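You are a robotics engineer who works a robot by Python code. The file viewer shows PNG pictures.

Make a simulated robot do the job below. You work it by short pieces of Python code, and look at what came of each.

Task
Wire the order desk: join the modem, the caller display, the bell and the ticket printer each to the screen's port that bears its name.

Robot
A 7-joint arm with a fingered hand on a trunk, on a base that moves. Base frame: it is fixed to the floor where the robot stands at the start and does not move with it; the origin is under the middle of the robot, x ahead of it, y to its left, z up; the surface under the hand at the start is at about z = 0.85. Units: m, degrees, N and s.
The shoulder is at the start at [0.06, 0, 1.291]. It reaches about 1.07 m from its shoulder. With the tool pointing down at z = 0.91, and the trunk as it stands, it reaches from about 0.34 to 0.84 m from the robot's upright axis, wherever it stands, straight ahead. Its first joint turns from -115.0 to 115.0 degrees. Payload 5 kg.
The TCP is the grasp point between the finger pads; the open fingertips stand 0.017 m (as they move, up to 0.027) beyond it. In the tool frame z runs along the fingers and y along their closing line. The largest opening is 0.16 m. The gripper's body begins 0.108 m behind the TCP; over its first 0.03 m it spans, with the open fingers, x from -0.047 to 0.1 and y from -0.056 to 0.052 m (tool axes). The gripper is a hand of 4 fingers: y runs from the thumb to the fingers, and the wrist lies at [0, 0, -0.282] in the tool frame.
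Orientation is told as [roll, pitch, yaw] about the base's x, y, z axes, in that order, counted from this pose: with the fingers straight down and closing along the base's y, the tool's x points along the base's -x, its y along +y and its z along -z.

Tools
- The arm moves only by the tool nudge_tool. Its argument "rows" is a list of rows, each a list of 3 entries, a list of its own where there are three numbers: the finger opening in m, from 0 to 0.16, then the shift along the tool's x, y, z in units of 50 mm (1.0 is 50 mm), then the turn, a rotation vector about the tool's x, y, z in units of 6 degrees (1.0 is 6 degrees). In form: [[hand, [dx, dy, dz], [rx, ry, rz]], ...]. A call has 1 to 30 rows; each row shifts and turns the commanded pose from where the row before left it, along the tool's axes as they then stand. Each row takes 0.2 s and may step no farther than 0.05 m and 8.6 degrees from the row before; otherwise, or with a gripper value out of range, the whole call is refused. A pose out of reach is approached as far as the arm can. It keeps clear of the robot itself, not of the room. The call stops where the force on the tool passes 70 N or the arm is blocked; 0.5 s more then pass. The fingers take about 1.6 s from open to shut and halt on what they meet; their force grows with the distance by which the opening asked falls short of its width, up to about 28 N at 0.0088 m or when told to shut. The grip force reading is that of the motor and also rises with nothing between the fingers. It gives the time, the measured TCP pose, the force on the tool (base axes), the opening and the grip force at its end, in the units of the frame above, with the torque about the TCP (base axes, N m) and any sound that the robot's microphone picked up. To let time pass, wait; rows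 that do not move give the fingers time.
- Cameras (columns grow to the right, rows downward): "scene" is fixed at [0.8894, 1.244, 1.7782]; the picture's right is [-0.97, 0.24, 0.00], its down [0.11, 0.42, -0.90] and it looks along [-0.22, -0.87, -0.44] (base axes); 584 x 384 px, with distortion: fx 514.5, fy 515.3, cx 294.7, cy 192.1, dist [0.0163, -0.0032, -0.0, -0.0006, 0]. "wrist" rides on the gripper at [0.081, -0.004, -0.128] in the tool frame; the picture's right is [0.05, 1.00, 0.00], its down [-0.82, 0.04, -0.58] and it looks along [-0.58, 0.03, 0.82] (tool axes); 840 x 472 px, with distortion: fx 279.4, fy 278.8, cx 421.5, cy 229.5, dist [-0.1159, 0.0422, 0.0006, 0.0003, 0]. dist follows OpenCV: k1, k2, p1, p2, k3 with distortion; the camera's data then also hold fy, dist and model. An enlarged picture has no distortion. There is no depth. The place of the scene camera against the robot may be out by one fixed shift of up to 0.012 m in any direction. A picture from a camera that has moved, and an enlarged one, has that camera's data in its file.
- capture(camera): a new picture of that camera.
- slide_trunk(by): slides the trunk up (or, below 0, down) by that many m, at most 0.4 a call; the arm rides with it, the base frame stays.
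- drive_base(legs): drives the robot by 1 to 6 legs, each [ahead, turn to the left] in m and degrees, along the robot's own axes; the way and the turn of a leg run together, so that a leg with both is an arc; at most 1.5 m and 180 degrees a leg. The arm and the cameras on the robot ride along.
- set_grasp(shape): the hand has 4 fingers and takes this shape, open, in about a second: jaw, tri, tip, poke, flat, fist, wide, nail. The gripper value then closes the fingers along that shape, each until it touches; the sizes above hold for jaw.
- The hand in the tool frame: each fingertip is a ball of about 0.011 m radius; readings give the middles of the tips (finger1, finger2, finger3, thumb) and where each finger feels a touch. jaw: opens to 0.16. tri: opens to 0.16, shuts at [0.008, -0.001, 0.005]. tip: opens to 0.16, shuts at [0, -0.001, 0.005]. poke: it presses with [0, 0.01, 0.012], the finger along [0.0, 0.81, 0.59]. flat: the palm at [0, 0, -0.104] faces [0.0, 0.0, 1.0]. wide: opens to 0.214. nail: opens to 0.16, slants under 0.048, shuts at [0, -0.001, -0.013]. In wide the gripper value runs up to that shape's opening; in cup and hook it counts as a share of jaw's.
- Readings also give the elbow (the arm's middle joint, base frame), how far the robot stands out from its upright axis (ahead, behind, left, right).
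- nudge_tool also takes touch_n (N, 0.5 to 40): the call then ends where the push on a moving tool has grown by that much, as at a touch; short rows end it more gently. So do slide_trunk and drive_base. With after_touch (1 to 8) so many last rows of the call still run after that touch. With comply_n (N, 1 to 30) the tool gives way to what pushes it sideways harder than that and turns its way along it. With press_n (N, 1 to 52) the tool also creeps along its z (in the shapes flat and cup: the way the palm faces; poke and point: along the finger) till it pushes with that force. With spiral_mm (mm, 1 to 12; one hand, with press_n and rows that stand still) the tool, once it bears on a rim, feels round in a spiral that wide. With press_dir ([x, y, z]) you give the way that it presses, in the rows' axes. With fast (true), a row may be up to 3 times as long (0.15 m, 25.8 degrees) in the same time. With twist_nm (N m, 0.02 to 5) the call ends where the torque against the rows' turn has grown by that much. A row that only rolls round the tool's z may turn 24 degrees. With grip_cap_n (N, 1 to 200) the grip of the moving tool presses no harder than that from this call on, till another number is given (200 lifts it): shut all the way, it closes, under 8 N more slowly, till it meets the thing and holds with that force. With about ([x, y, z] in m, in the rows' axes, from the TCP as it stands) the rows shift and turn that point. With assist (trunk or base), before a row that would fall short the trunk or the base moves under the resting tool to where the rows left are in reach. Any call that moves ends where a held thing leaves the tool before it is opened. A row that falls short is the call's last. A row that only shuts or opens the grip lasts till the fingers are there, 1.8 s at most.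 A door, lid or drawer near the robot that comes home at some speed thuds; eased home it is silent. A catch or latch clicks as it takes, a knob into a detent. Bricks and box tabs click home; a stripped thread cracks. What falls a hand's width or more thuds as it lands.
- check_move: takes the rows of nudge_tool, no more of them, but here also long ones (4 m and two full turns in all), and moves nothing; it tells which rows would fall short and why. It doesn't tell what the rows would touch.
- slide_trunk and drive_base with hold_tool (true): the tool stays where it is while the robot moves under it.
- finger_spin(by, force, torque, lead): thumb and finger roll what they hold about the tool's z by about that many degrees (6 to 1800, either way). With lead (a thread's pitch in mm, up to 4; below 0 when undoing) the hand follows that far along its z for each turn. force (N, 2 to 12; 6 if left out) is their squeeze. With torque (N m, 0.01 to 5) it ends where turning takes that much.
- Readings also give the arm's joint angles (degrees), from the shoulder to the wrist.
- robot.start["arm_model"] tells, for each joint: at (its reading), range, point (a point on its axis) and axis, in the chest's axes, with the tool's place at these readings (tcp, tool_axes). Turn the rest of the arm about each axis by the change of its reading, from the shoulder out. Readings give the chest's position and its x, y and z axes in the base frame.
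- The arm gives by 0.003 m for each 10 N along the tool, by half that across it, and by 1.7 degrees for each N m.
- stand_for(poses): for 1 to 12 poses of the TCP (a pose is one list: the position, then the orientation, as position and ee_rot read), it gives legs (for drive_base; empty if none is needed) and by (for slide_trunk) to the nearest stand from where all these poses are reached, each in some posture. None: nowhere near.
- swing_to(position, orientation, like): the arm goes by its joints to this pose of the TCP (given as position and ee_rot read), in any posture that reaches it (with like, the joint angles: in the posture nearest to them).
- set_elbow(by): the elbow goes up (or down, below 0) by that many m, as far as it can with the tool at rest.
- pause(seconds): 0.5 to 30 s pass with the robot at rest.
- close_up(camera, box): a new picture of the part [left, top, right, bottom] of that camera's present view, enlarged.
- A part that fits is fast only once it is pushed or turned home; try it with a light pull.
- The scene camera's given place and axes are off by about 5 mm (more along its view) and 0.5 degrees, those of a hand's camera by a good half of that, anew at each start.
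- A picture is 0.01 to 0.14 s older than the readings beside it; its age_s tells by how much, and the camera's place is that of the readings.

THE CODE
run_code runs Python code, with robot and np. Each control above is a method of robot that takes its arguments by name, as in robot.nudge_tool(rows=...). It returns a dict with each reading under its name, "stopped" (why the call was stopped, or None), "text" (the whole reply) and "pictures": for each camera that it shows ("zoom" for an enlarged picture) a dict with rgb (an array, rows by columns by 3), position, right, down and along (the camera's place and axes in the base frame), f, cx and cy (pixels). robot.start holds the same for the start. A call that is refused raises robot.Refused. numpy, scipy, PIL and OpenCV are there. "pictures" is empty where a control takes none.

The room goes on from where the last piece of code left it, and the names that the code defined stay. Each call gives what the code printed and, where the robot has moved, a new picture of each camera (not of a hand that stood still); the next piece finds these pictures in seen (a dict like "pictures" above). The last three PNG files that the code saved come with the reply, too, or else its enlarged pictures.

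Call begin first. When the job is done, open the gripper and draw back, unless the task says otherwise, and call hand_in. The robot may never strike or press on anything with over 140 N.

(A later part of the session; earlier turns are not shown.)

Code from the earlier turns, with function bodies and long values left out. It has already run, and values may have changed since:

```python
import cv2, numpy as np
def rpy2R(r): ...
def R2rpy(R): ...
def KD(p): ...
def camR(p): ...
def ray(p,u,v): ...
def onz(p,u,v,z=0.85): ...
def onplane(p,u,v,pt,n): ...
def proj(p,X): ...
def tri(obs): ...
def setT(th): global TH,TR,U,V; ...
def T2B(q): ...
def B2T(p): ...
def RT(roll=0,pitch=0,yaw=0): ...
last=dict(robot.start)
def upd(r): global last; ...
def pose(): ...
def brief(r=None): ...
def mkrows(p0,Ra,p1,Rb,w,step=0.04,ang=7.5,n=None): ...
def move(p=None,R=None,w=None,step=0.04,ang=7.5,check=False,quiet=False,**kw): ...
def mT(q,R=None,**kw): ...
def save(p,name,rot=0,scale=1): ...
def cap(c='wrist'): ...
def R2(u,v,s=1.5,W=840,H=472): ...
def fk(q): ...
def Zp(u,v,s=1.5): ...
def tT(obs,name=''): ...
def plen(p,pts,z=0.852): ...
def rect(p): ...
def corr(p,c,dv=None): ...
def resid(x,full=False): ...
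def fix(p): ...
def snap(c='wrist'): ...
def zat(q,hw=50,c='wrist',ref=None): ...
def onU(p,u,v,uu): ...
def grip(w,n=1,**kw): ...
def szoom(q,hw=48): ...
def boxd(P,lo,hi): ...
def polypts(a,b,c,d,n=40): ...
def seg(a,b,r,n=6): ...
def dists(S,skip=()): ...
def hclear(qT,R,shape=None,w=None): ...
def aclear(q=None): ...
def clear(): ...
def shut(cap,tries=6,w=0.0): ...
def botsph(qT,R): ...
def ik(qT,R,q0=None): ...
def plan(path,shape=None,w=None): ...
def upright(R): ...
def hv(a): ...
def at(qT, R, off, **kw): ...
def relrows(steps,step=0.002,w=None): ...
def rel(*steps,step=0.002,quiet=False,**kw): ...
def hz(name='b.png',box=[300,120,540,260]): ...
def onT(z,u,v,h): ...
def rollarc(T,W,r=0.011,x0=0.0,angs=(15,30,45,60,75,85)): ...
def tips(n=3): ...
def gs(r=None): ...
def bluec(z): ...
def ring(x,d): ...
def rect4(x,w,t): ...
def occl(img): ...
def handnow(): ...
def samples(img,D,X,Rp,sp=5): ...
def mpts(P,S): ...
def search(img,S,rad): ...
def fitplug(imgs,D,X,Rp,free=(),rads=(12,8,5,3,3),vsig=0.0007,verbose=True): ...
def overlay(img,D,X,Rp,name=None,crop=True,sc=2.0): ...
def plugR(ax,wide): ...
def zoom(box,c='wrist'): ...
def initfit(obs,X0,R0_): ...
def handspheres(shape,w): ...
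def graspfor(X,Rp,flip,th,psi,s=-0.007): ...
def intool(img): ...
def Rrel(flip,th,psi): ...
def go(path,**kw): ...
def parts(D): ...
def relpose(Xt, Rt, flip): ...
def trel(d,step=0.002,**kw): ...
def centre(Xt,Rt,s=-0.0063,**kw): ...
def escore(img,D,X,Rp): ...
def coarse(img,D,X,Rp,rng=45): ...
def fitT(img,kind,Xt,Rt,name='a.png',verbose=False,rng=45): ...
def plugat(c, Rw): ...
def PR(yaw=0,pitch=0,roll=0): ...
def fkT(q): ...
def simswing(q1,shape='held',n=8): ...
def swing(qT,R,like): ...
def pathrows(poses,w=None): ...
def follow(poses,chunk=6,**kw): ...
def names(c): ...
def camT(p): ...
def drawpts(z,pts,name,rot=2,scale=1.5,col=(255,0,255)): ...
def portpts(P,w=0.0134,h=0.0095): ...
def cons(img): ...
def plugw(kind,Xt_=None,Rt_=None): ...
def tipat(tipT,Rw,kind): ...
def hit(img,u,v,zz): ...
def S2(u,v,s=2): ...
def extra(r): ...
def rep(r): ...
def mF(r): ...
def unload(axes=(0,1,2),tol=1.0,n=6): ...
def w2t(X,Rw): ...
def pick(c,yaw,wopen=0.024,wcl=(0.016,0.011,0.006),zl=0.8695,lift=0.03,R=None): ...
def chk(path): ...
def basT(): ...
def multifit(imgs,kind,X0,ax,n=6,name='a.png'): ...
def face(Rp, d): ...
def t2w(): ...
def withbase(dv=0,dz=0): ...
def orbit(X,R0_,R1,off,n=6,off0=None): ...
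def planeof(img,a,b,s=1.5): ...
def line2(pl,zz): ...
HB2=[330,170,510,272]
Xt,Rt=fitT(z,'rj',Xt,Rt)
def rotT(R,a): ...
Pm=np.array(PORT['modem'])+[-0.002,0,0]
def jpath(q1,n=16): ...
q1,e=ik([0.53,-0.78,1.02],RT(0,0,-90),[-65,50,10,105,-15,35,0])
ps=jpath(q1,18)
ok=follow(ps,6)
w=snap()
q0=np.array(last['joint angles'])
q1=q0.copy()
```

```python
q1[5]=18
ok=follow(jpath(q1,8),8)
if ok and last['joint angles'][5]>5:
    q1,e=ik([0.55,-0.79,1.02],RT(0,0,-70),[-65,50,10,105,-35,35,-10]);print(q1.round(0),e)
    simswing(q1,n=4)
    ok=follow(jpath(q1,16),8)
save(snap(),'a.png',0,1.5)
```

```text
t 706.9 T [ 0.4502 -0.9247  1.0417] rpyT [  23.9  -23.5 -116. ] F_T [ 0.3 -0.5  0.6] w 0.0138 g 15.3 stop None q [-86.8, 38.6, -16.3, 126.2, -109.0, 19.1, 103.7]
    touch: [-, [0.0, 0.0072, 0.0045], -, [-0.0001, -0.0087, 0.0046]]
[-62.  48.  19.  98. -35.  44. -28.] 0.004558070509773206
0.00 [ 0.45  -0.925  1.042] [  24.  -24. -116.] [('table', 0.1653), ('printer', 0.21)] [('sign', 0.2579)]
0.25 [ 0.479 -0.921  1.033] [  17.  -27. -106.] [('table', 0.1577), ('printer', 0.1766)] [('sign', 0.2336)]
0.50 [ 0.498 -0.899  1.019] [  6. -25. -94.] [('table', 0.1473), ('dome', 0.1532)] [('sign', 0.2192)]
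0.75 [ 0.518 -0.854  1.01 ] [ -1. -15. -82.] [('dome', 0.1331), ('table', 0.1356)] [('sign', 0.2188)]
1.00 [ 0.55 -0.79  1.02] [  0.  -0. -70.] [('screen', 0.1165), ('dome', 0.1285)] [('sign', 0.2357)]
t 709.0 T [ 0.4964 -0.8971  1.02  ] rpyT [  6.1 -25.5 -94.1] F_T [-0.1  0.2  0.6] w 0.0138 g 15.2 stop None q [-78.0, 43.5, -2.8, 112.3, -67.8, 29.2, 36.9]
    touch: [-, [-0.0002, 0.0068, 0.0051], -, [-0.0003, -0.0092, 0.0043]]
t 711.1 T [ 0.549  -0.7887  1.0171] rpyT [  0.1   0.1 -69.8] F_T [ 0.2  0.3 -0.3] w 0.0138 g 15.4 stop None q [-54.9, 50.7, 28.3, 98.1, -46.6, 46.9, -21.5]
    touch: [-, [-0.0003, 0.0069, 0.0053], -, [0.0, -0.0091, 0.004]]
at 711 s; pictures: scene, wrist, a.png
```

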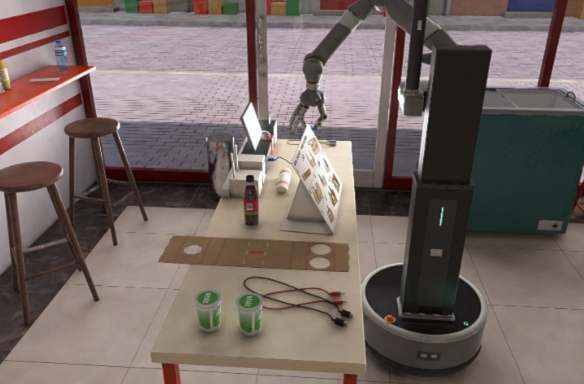

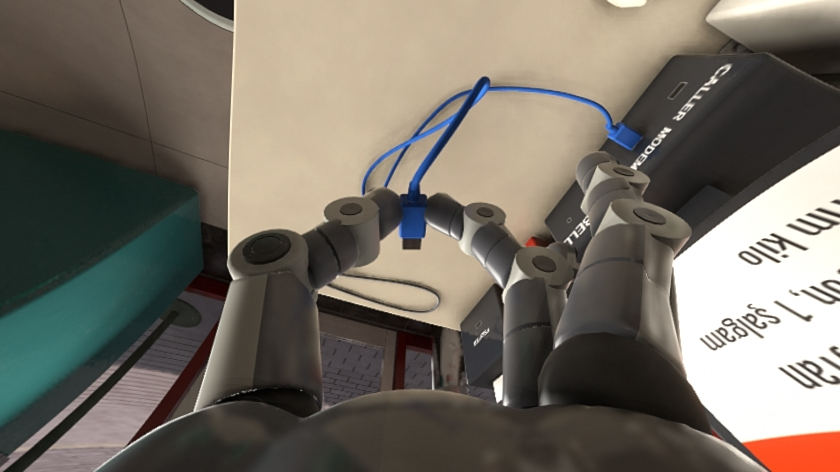

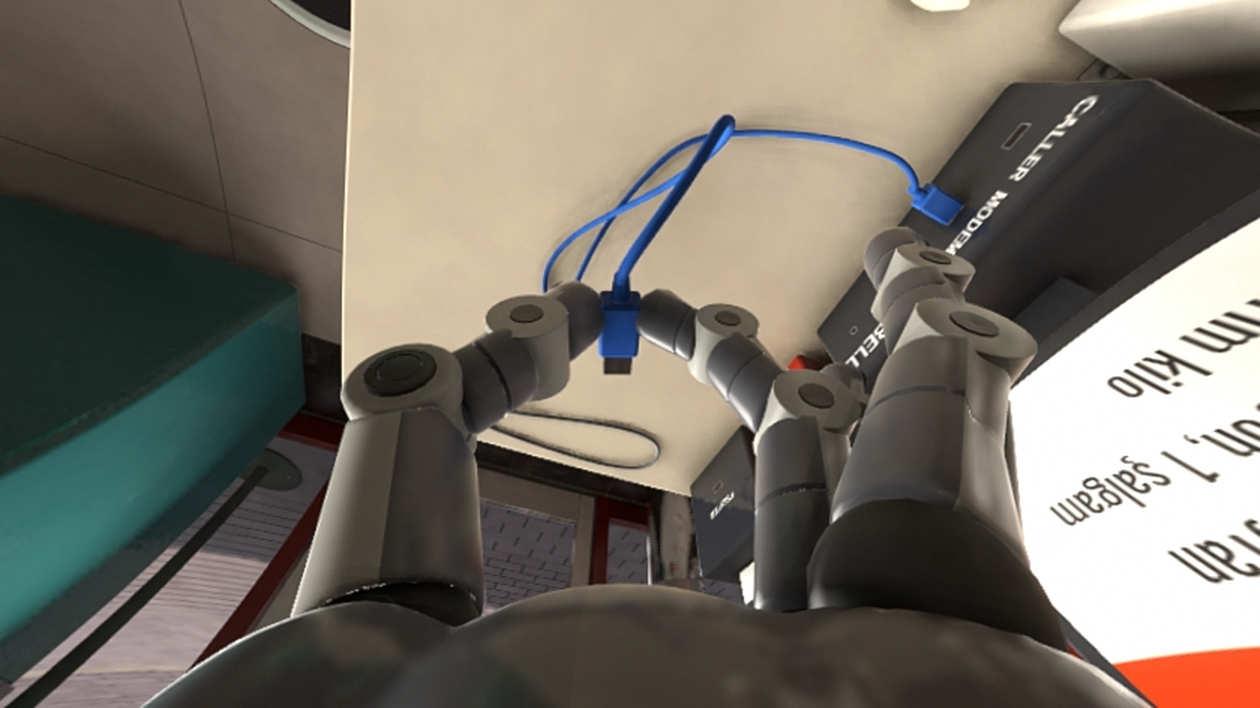

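```python
path=[([0.62,-0.76,1.0],RT(0,0,-30)),([0.67,-0.70,0.96],RT(0,0,0)),([0.682,-0.62,0.94],RT(0,0,0)),([0.684,-0.55,0.935],RT(0,0,0))]
go(path,step=0.015,ang=4,touch_n=4)
save(snap(),'a.png',2,1.5)
save(szoom([0.65,-0.56,0.92],48),'b.png',scale=2)
```

```text
t 714.7 T [ 0.6186 -0.7607  1.0011] rpyT [ -0.2   0.2 -30.1] F_T [ 1.3  0.4 -0.1] w 0.0138 g 15.2 stop None q [-58.5, 60.8, 33.5, 82.8, -55.1, 57.1, -60.1]
    touch: [-, [0.0001, 0.0065, 0.0056], -, [0.0003, -0.0087, 0.0041]]
hand {'screen': 0.0736, 'panel': 0.0845, 'caller': 0.089, 'wrap': 0.1057} arm {'sign': 0.2104, 'panel': 0.2165, 'dome': 0.3023, 'screen': 0.3104} [ 0.31  -0.818  1.521]
t 718.9 T [ 0.6713 -0.6991  0.9601] rpyT [ 0.1  0.  -0.2] F_T [-1.3  0.1 -0.3] w 0.0138 g 15.2 stop None q [-66.1, 70.7, 35.8, 70.0, -60.4, 61.5, -87.1]
    touch: [-, [0.0, 0.0071, 0.0049], -, [0.0002, -0.0088, 0.0037]]
hand {'caller': 0.0309, 'screen': 0.0415, 'wrap': 0.0502, 'panel': 0.0747} arm {'panel': 0.1519, 'sign': 0.1608, 'caller': 0.2483, 'screen': 0.2571} [ 0.351 -0.783  1.459]
t 722.6 T [ 0.6814 -0.6217  0.9402] rpyT [0.2 0.  0.5] F_T [-0.4 -0.4  0.9] w 0.0138 g 14.8 stop None q [-74.0, 73.8, 35.1, 66.1, -60.5, 61.7, -82.0]
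    touch: [-, [-0.0001, 0.0071, 0.0041], -, [0.0001, -0.009, 0.0043]]
hand {'caller': 0.0192, 'wrap': 0.0297, 'modem': 0.0321, 'screen': 0.0505} arm {'sign': 0.1147, 'panel': 0.1319, 'caller': 0.21, 'ant': 0.2288} [ 0.37  -0.736  1.438]
t 725.9 T [ 0.686  -0.5504  0.9335] rpyT [-0.1  0.  -0.1] F_T [ 0.3  0.6 -0.6] w 0.0138 g 15.4 stop None q [-80.5, 75.9, 35.7, 62.4, -61.4, 63.4, -77.2]
    touch: [-, [0.0001, 0.0068, 0.0042], -, [0.0003, -0.0085, 0.0042]]
hand {'modem': 0.0156, 'wrap': 0.0227, 'caller': 0.0345, 'sign': 0.037} arm {'sign': 0.1014, 'panel': 0.1338, 'ant': 0.193, 'caller': 0.2021} [ 0.38  -0.692  1.424]
at 726 s; pictures: scene, wrist, a.png, b.png
```

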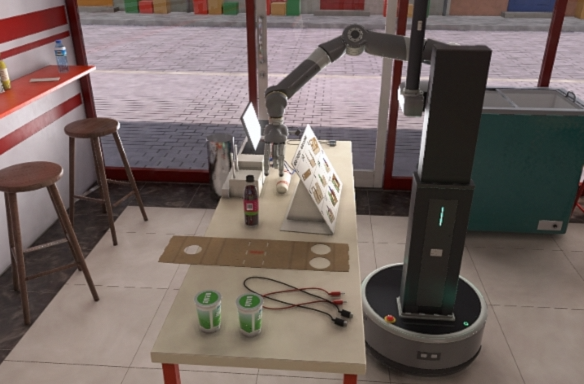

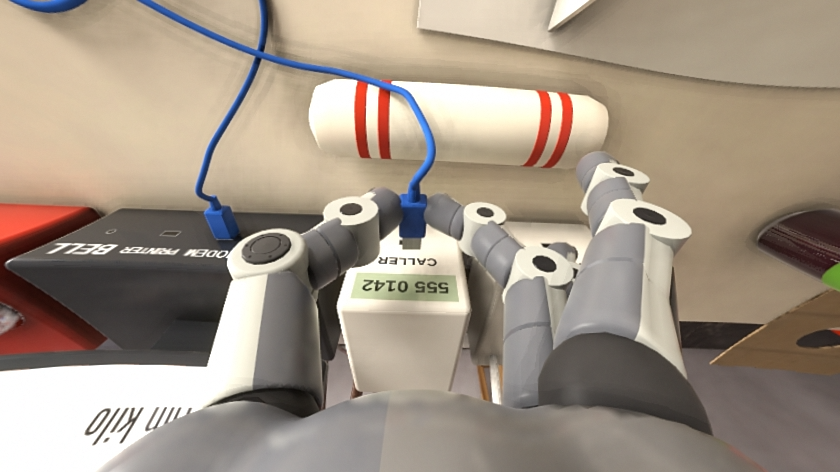

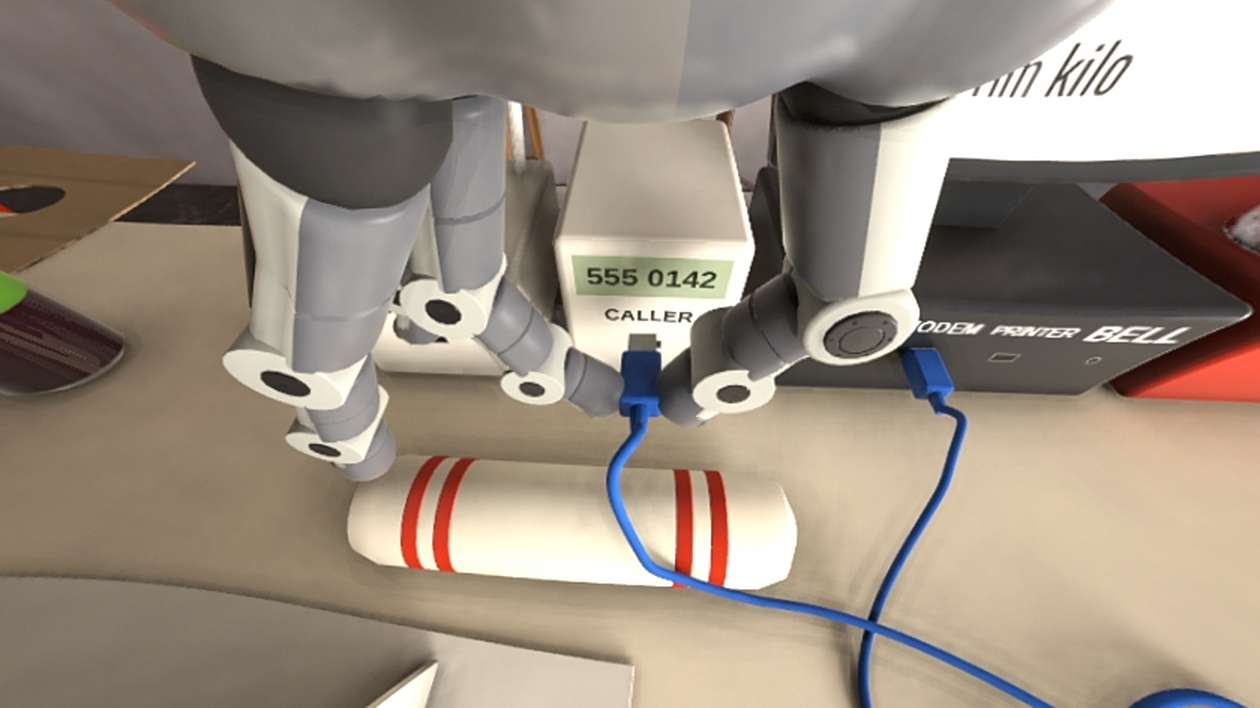

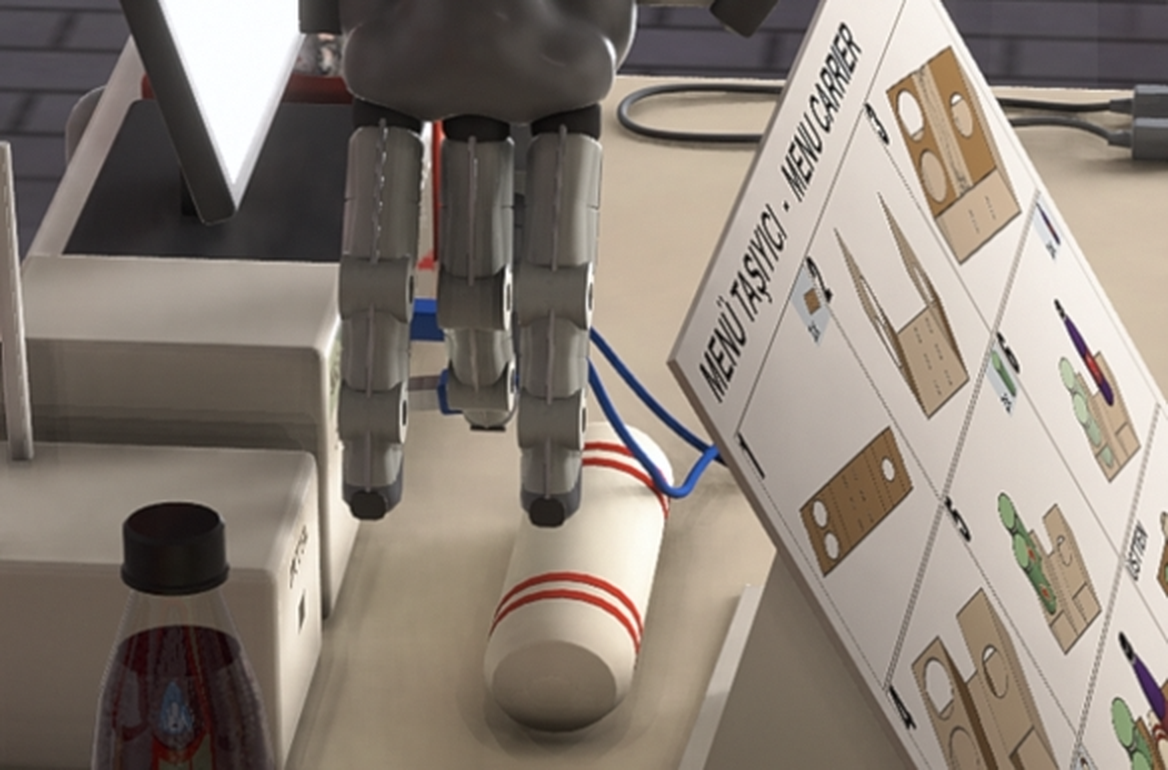

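```python
z=zoom(HB2);Xt,Rt=fitT(z,'rj',Xt,Rt,name=None);relpose(Xt,Rt,False)
gm=tipat(Pm+[-0.012,0,0],PR(0,0,0),'rj')
path=[([0.685,-0.49,0.935],RT(0,0,0)),([0.69,-0.44,0.93],RT(2,-3,0)),gm]
go(path,step=0.01,ang=3,touch_n=4)
save(snap(),'c.png',2,1.5)
z=zoom([345,190,495,275]);save(z,'b.png',2,1.5);Xt,Rt=fitT(z,'rj',Xt,Rt,name=None);relpose(Xt,Rt,False);plugw('rj')
drawpts(cons(z),portpts(Pm),'a.png')
```

```text
score 0.80 pinch in plug mm [-7.8  1.   3.9] theta 5.2 psi 0.2 roll 0.6
t 728.7 T [ 0.6832 -0.4885  0.9356] rpyT [-0.1  0.  -0.1] F_T [-0.3 -0.5 -0.3] w 0.0138 g 15.3 stop None q [-86.5, 77.0, 35.5, 59.0, -61.0, 65.2, -74.4]
    touch: [-, [-0.0002, 0.0074, 0.0052], -, [-0.0003, -0.0088, 0.0037]]
hand {'modem': 0.0185, 'wrap': 0.0269, 'sign': 0.0295, 'caller': 0.0459} arm {'sign': 0.0979, 'panel': 0.1614, 'ant': 0.1835, 'caller': 0.205} [ 0.384 -0.652  1.417]
t 731.0 T [ 0.6897 -0.4406  0.9307] rpyT [ 2.1 -3.  -0.4] F_T [0.5 0.6 0.1] w 0.0138 g 15.2 stop None q [-89.6, 78.1, 36.1, 57.9, -60.8, 61.1, -69.7]
    touch: [-, [-0.0002, 0.0072, 0.005], -, [0.0009, -0.0091, 0.0043]]
hand {'wrap': 0.0261, 'sign': 0.0312, 'modem': 0.0335, 'caller': 0.0489} arm {'sign': 0.0859, 'ant': 0.185, 'panel': 0.1858, 'caller': 0.2071} [ 0.384 -0.631  1.409]
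t 732.7 T [ 0.6934 -0.4372  0.8964] rpyT [ 4.2 -5.2  0.5] F_T [ 0.3  0.4 -0.6] w 0.0138 g 15.1 stop None q [-89.0, 81.2, 36.4, 57.7, -60.9, 54.9, -68.3]
    touch: [-, [0.0006, 0.0067, 0.0054], -, [0.0003, -0.0078, 0.0032]]
hand {'wrap': 0.0107, 'modem': 0.0229, 'table': 0.0249, 'sign': 0.0308} arm {'sign': 0.061, 'ant': 0.165, 'panel': 0.1742, 'caller': 0.1752} [ 0.387 -0.635  1.389]
score 0.74 pinch in plug mm [-7.6  1.   3.3] theta 7.3 psi -0.1 roll 0.0
plug c [ 0.7014 -0.4377  0.8878] tip [ 0.7273 -0.4374  0.8868] ypr [0.7 2.1 0.7]
at 733 s; pictures: scene, wrist, c.png, b.png, a.png
```

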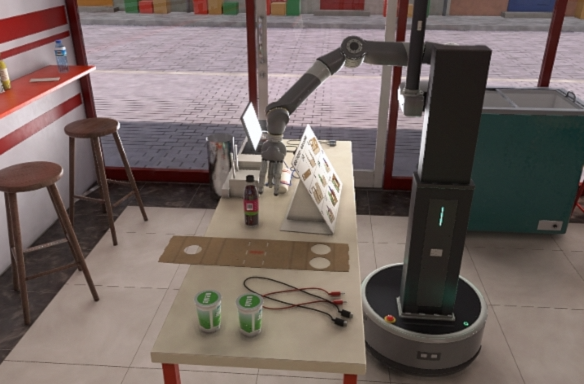

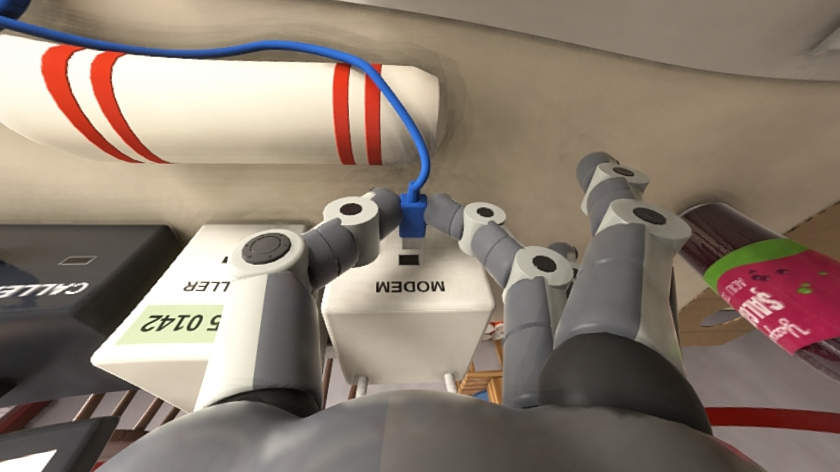

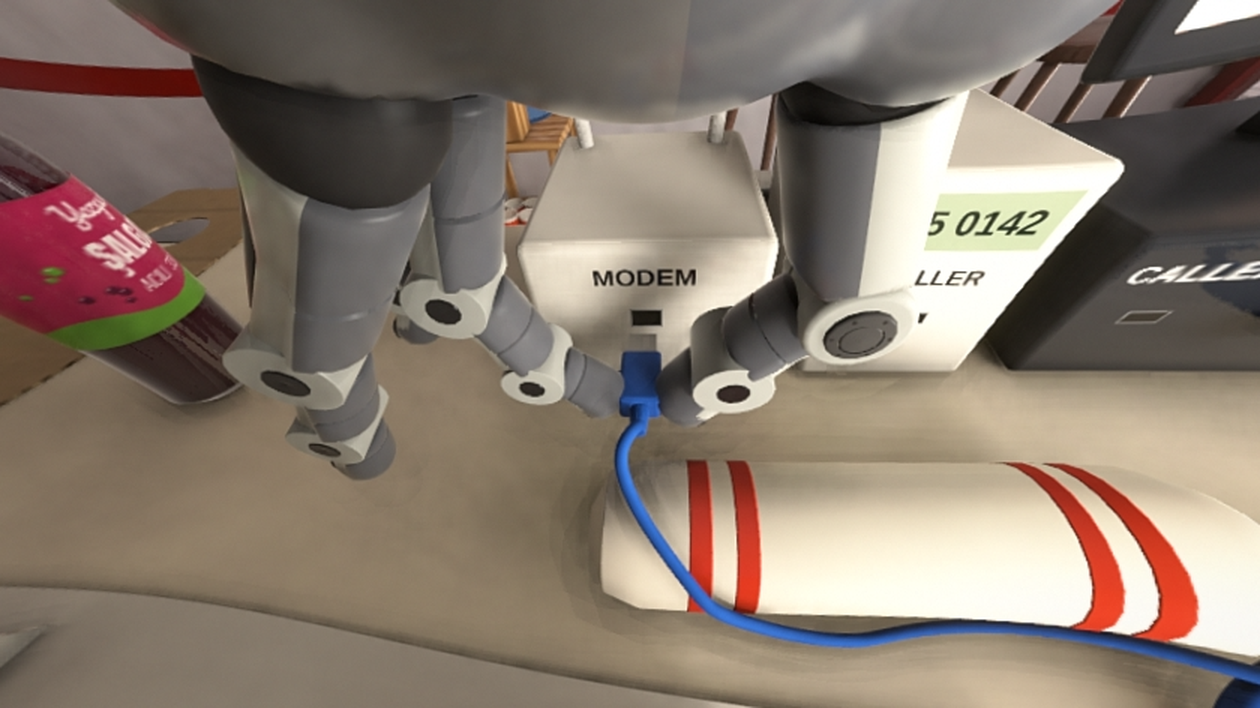

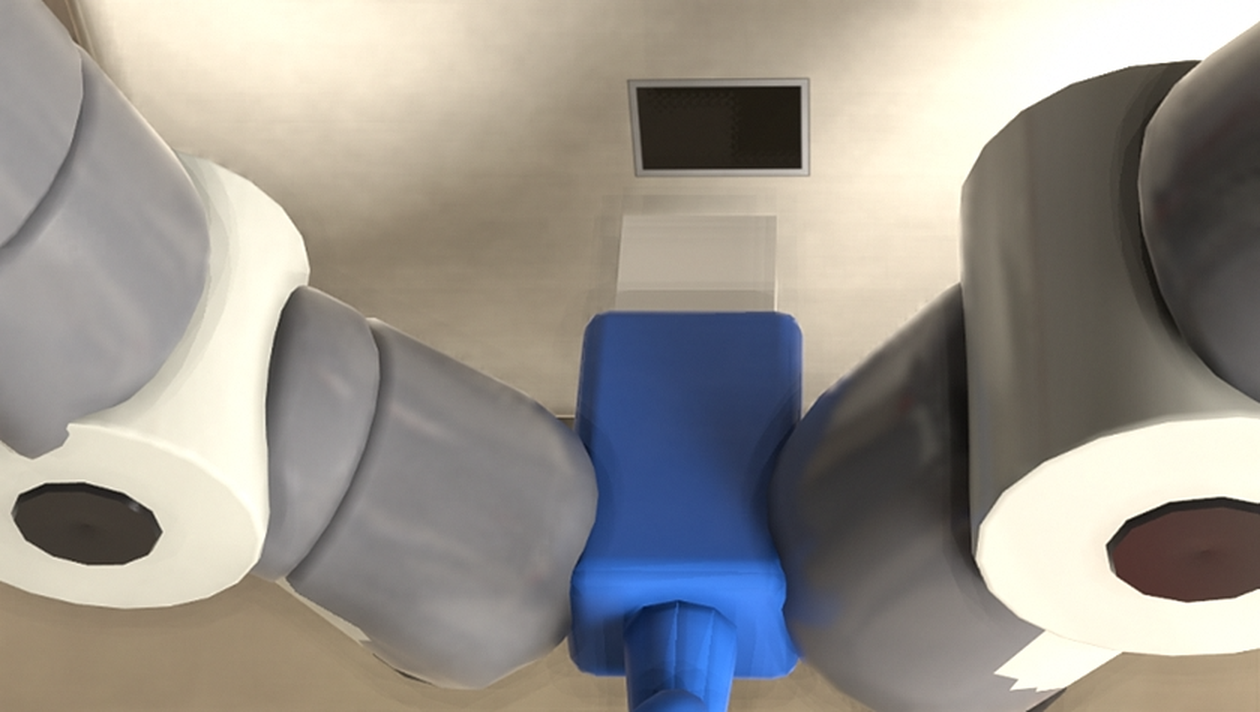

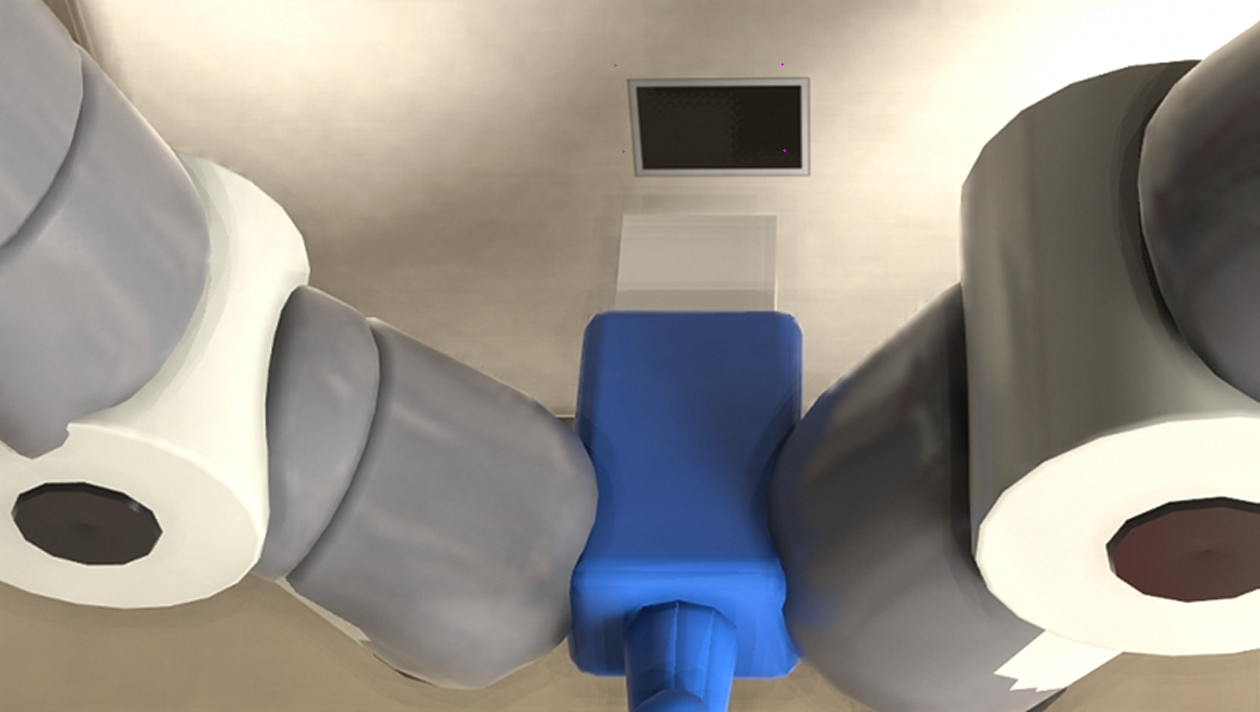

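```python
def portrel(z,px,kind,zz=0.888,s=1.5):
    c=cons(z);pp=hit(c,*Zp(*px),zz);tip,_=plugw(kind);print('port',pp.round(4),'port-tip',((pp-tip)*1000).round(1));return pp-tip
d=portrel(z,(721,128),'rj')
rel([0,d[1],d[2]],[d[0]-0.003,0,0],step=0.002,touch_n=2)
z=zoom([345,190,495,275]);save(z,'b.png',2,1.5);Xt,Rt=fitT(z,'rj',Xt,Rt);relpose(Xt,Rt,False);plugw('rj')
```

```text
plug c [ 0.7014 -0.4377  0.8878] tip [ 0.7273 -0.4374  0.8868] ypr [0.7 2.1 0.7]
port [ 0.7388 -0.4386  0.888 ] port-tip [11.5 -1.2  1.2]
t 734.2 T [ 0.7029 -0.4379  0.8984] rpyT [ 4.2 -5.2  0.5] F_T [ 0.1 -0.1  0.3] w 0.0138 g 15.8 stop None q [-89.4, 82.1, 36.6, 55.0, -60.5, 56.4, -70.4]
    touch: [-, [-0.0006, 0.0068, 0.0054], -, [-0.0007, -0.0083, 0.0039]]
score 0.82 pinch in plug mm [-8.3  1.   5. ] theta 4.4 psi -0.1 roll 0.4
plug c [ 0.7117 -0.4384  0.8886] tip [ 0.7376 -0.4382  0.8889] ypr [ 0.6 -0.8  0.3]
at 734 s; pictures: scene, wrist, b.png, a.png
```

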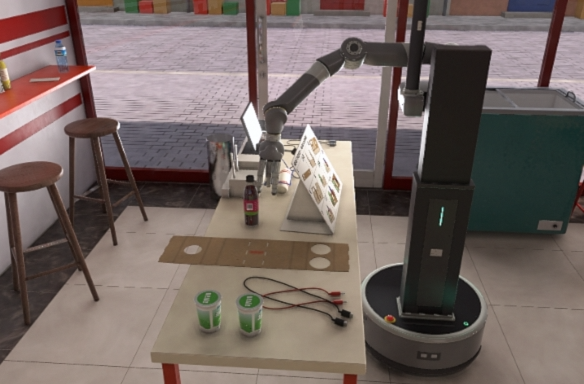

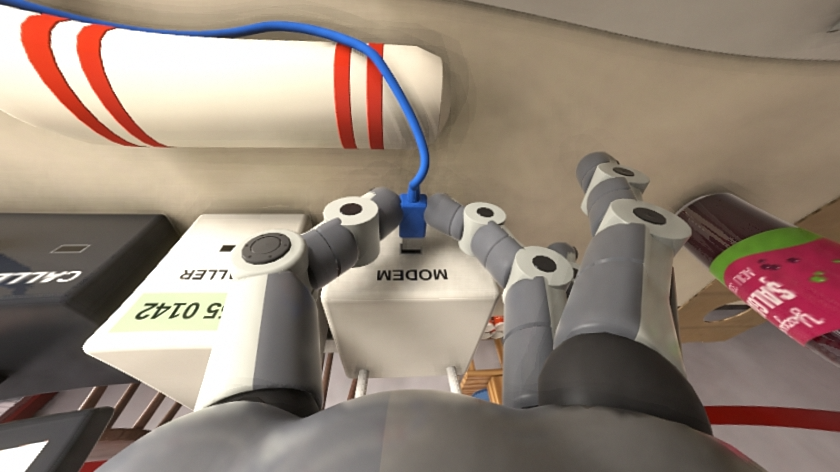

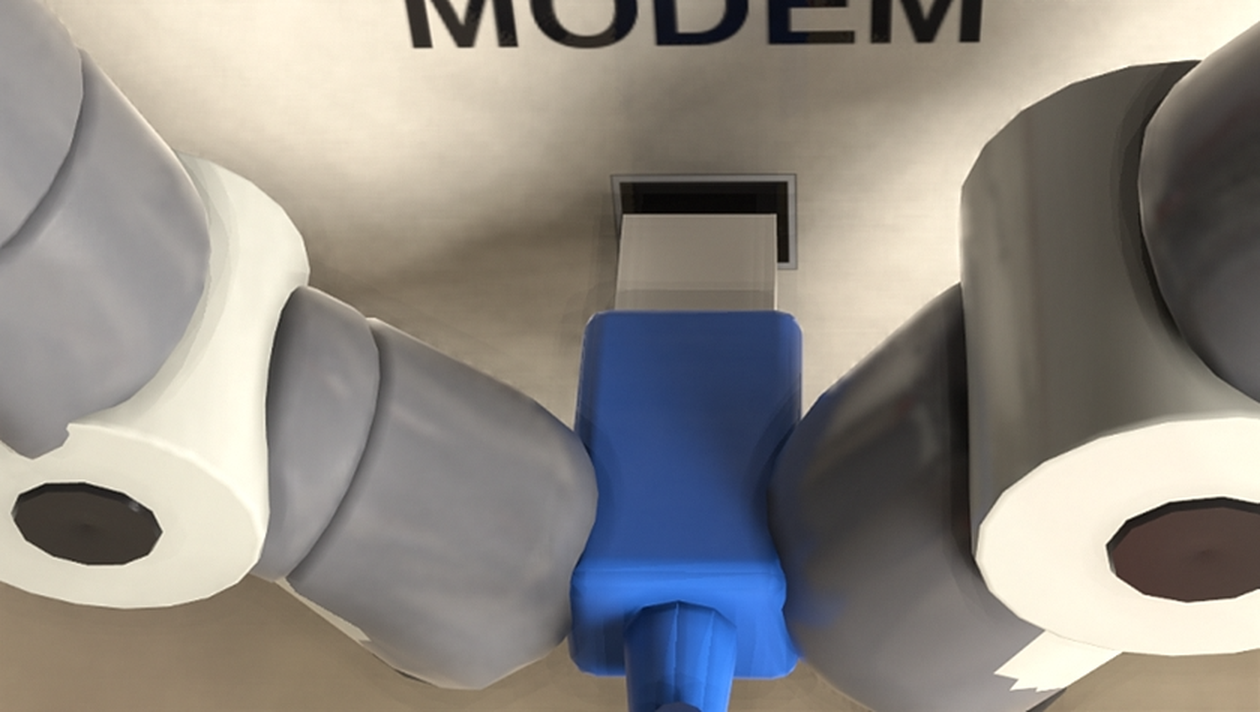

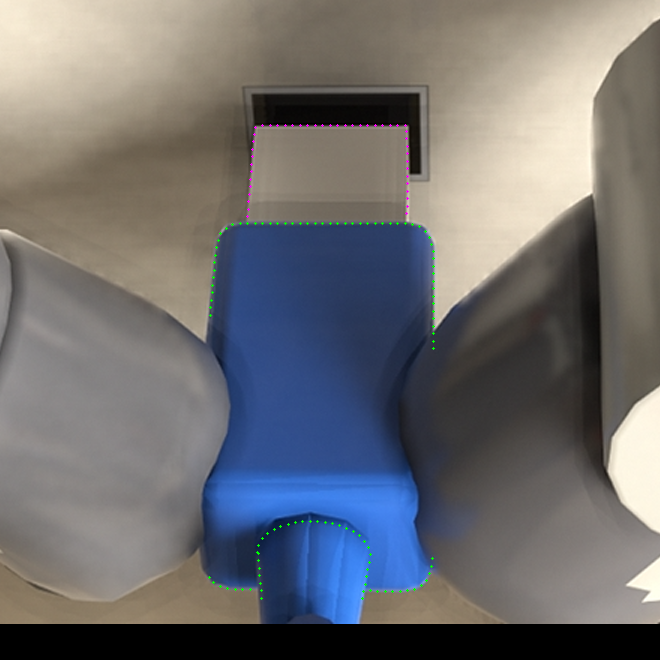

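```python
rel([0,-0.0004,0],quiet=True)
r=rel([0.013,0,0],step=0.001,touch_n=5);rep(r)
z=zoom([345,170,495,255]);save(z,'b.png',2,1.5);plugw('rj')
```

```text
t 737.6 T [ 0.7129 -0.4377  0.8991] rpyT [ 4.2 -5.3  0.5] F_T [-2.3 -1.  -0.3] w 0.0137 g 15.0 stop stopped in row 13: the force on the tool changed by as much as was asked; the commanded pose now lies on the row's line, as far along as the tool got q [-90.3, 83.5, 36.7, 51.4, -60.2, 58.2, -72.7]
    touch: [-, [0.0003, 0.0076, 0.0049], -, [0.0001, -0.0089, 0.0044]]
    f1 [0.0305, 0.0954, 0.0038] [-0.0296, 0.0951, 0.0042] tq [-0.04  0.03 -0.02] ["stopped in row 13: the force on the tool changed by as much as was asked; the commanded pose now lies on the row's line, as far along as the tool got"]
plug c [ 0.7217 -0.4382  0.8893] tip [ 0.7477 -0.438   0.8897] ypr [ 0.6 -0.9  0.3]
at 738 s; pictures: scene, wrist, b.png
```

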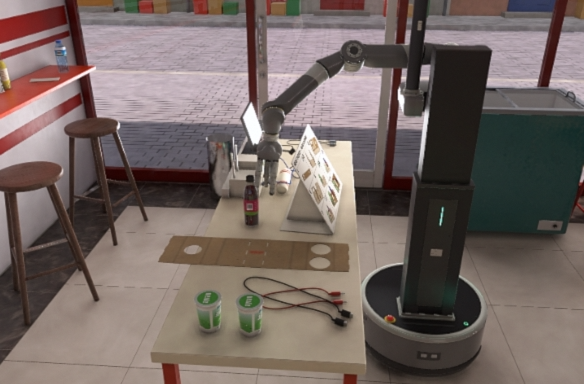

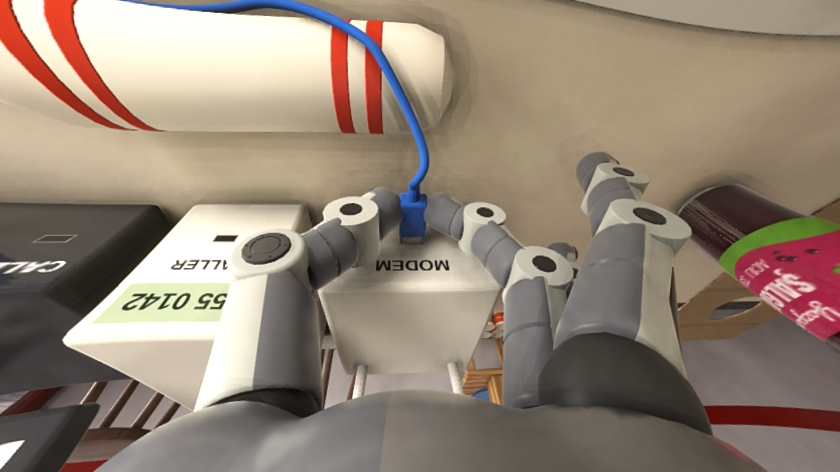

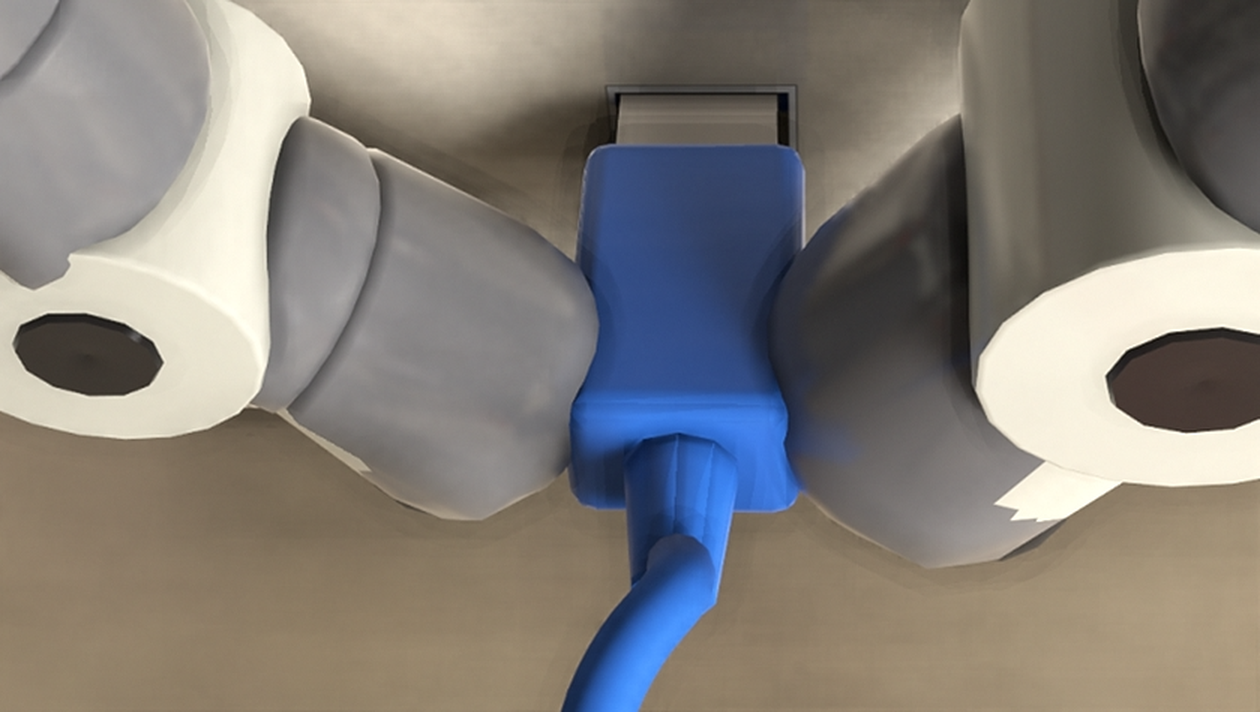

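```python
def pushto(Fmax,n=8,d=(0.002,0,0),after=1):
    snapd=False;k=0
    for i in range(n):
        r=rel(list(d),[0,0,0],[0,0,0],step=0.001,quiet=True);F=mF(r)
        print('u %.4f'%B2T(pose()[0])[0],'F',F.round(1),'tq',B2T(r['ft_torque']).round(2),'w',r['width'],['T' if t is not None and t!='-' else '-' for t in (r.get('touch') or [])],[l for l in extra(r) if 'mean' not in l])
        if 'snap' in r['text'] or 'click' in r['text']: snapd=True
        if snapd:
            k+=1
            if k>after: break
        if r['stopped'] or F[0]<-Fmax: break
    return snapd
pushto(6.5,4)
unload(tol=1.5,n=4)
for w_ in(0.013,0.017,0.021,0.024): r=grip(w_,2)
rel([-0.015,0,-0.002],step=0.003)
z=zoom([335,190,505,286]);Xt,Rt=fitT(z,'rj',Xt+Rt@[0.015,0,0.002],Rt);relpose(Xt,Rt,False);plugw('rj')
```

```text
u 0.7128 F [-6.2 -0.9  0.2] tq [-0.06  0.01 -0.03] w 0.0137 ['-', 'T', '-', 'T'] []
u 0.7136 F [-7.4 -0.6  0.5] tq [ 0.01  0.03 -0.02] w 0.0137 ['-', 'T', '-', 'T'] []
F [-7.6 -0.5  0.6]
F [-5.1 -0.9  0.7]
F [-2.6  0.4  0.3]
F [-2.8  0.6  0.6]
t 747.9 T [ 0.6979 -0.437   0.8968] rpyT [ 4.1 -5.2  0.5] F_T [-0.8 -0.6  0.4] w 0.024 g 0.0 stop None q [-89.3, 81.6, 36.2, 56.8, -60.4, 55.1, -69.1]
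score 0.70 pinch in plug mm [-22.8   2.3   1.9] theta 6.0 psi -0.9 roll 0.9
plug c [ 0.7212 -0.4384  0.8897] tip [ 0.7472 -0.4378  0.8893] ypr [ 1.5  0.8 -0.3]
at 748 s; pictures: scene, wrist, a.png
```

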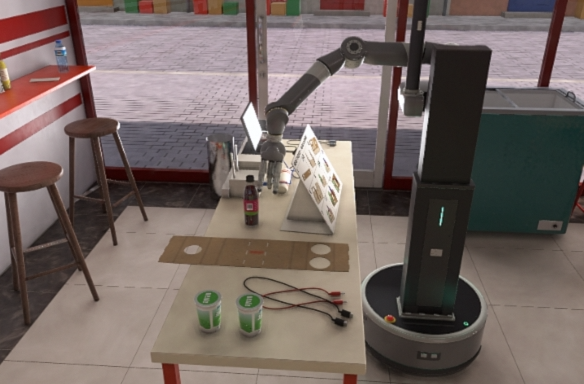

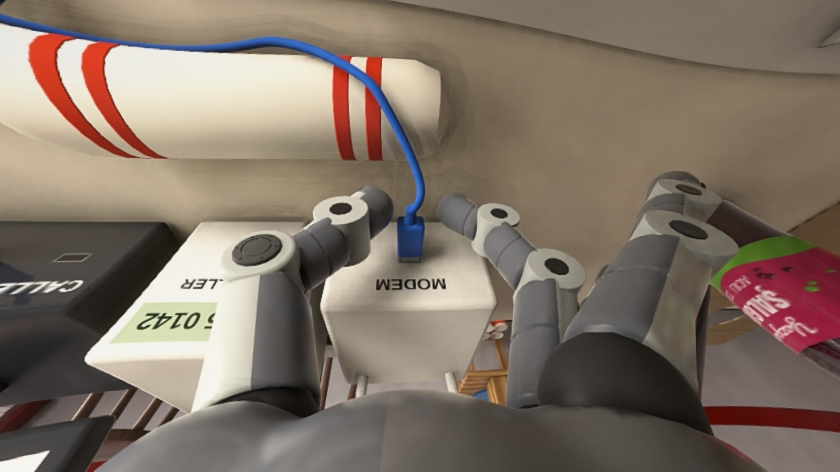

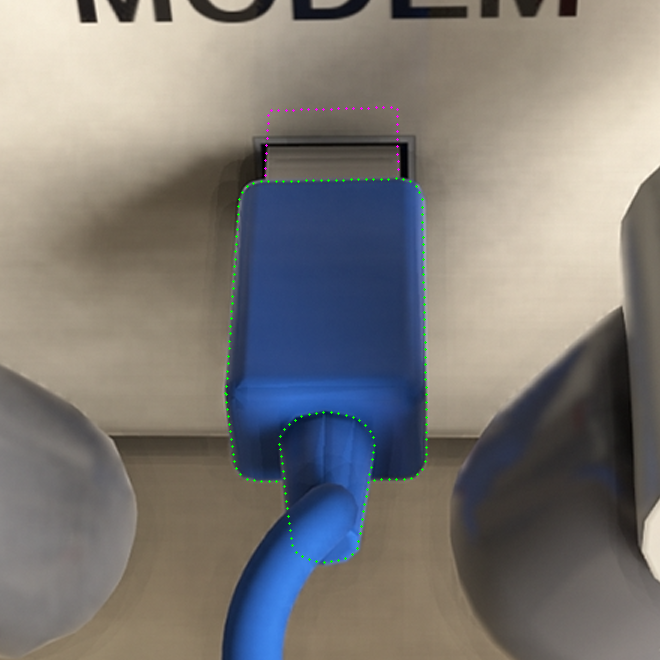

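```python
rel([-0.001,-0.001,-0.0018],quiet=True)
r=grip(0.015,2);r=grip(0.0075,3);brief(r)
s=pushto(19,14)
z=zoom([335,170,505,266]);save(z,'a.png',2,1.5)
```

```text
t 751.4 T [ 0.6966 -0.4387  0.8957] rpyT [ 4.1 -5.2  0.4] F_T [ 0.7 -0.3  0. ] w 0.0091 g 0.1 stop None q [-89.1, 81.6, 36.1, 57.1, -60.4, 54.8, -68.9]
u 0.6983 F [-2.  -0.5  0.4] tq [-0.02  0.05 -0.03] w 0.0074 ['-', 'T', '-', 'T'] []
u 0.6991 F [-3.3 -0.6  0.6] tq [ 0.03 -0.    0.  ] w 0.0069 ['-', 'T', '-', 'T'] []
u 0.6995 F [-6.3 -1.  -0.2] tq [-0.03  0.03 -0.03] w 0.0088 ['-', 'T', '-', 'T'] []
u 0.7022 F [-7.7  0.2 -0.4] tq [-0.02  0.05  0.  ] w 0.0078 ['-', 'T', '-', 'T'] []
u 0.7012 F [-8.6  0.7 -0.6] tq [0.01 0.11 0.02] w 0.0083 ['-', 'T', '-', 'T'] []
u 0.7040 F [-11.7   0.9  -0.6] tq [0.04 0.04 0.06] w 0.0082 ['-', 'T', '-', 'T'] []
u 0.7044 F [-13.3   0.6  -0.3] tq [0.   0.05 0.05] w 0.0084 ['-', 'T', '-', 'T'] []
u 0.7038 F [-17.6   0.1   1. ] tq [0.02 0.06 0.06] w 0.0072 ['-', 'T', '-', 'T'] []
u 0.7147 F [-9.3  0.5  0.4] tq [-0.01  0.04  0.03] w 0.0096 ['-', 'T', '-', 'T'] ['heard: snap']
u 0.7155 F [-4.1 -0.1 -0.6] tq [-0.02  0.05  0.04] w 0.0097 ['-', 'T', '-', 'T'] []
at 762 s; pictures: scene, wrist, a.png
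```

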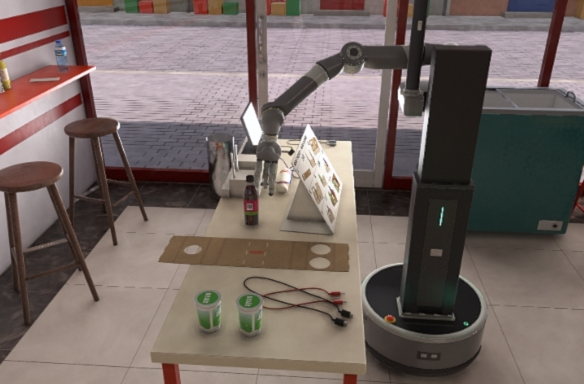

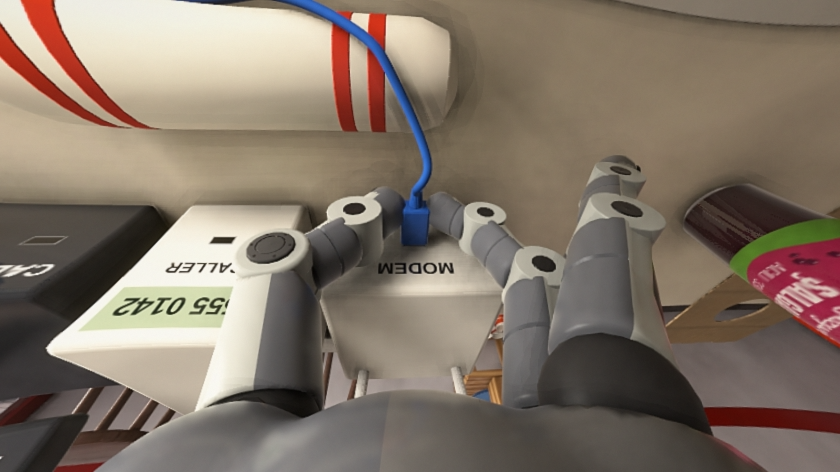

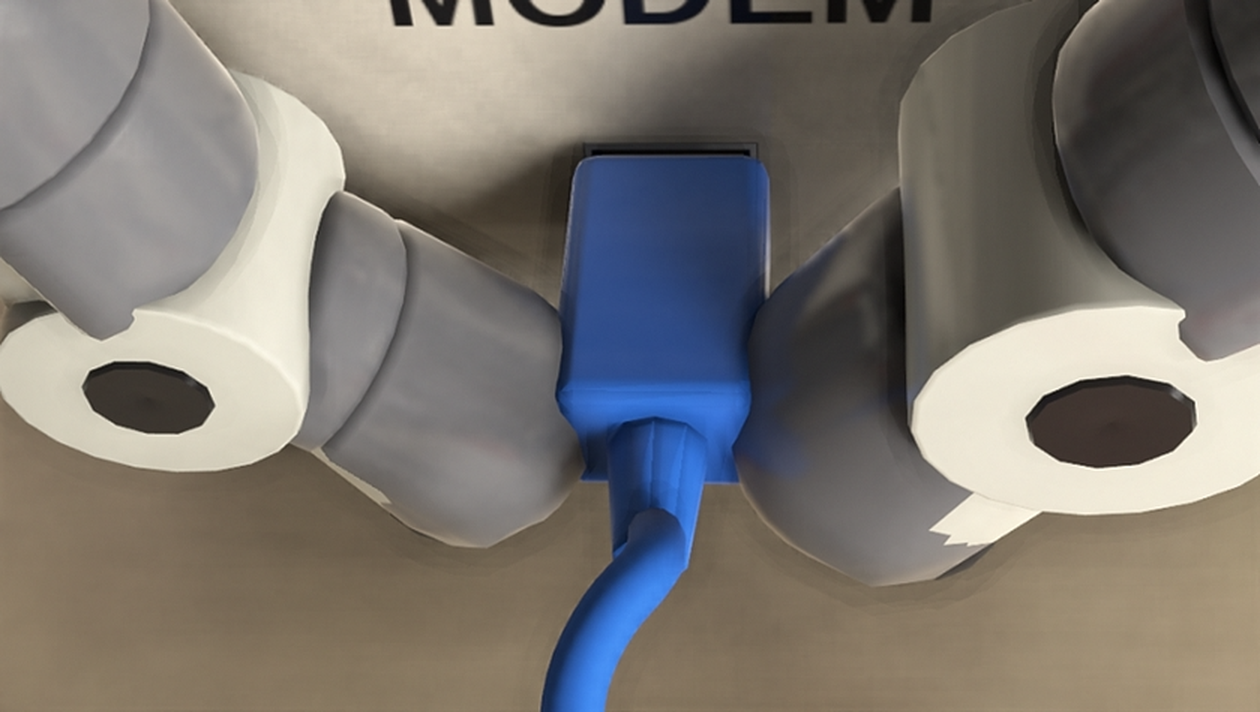

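```python
rel([-0.012,0,0],step=0.003)
r=grip(0.012,2);r=grip(0.0065,3)
pushto(11,8)
z=zoom([335,170,505,266]);save(z,'a.png',2,1.5)
rel([-0.014,0,0],step=0.003)
r=grip(0.03,3)
rel([-0.012,0,0.05],step=0.006)
save(szoom(Pm+[-0.015,0,0],16),'b.png',scale=2)
save(snap(),'c.png',2,1.5)
```

```text
t 763.7 T [ 0.704  -0.4391  0.8951] rpyT [ 4.2 -5.2  0.5] F_T [-2.2 -0.8  1.7] w 0.0096 g 2.7 stop None q [-89.7, 82.6, 36.1, 54.3, -59.9, 56.1, -70.8]
    touch: [-, [-0.0064, 0.0079, 0.0055], -, [-0.0059, -0.0073, 0.005]]
u 0.7040 F [-6.8 -0.3  0.6] tq [ 0.02  0.04 -0.01] w 0.0068 ['-', 'T', '-', 'T'] []
u 0.7045 F [-9.1 -0.8  0. ] tq [-0.02  0.05 -0.02] w 0.0074 ['-', 'T', '-', 'T'] []
u 0.7044 F [-12.   -0.8   0.2] tq [0.   0.06 0.05] w 0.006 ['-', 'T', '-', 'T'] []
t 771.6 T [ 0.6973 -0.4381  0.895 ] rpyT [ 4.2 -5.4  0.5] F_T [ 0.1  0.  -0.2] w 0.0073 g 0.0 stop stopped in row 5: the held thing left the tool; the commanded pose is now the measured one q [-89.3, 81.5, 35.8, 57.0, -60.0, 54.7, -69.0]
t 775.0 T [ 0.6849 -0.4386  0.9442] rpyT [ 4.2 -5.4  0.5] F_T [ 0.7 -0.3 -0.7] w 0.0307 g 0.0 stop None q [-87.5, 74.4, 36.2, 65.0, -59.3, 54.8, -66.6]
at 775 s; pictures: scene, wrist, a.png, b.png, c.png
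```

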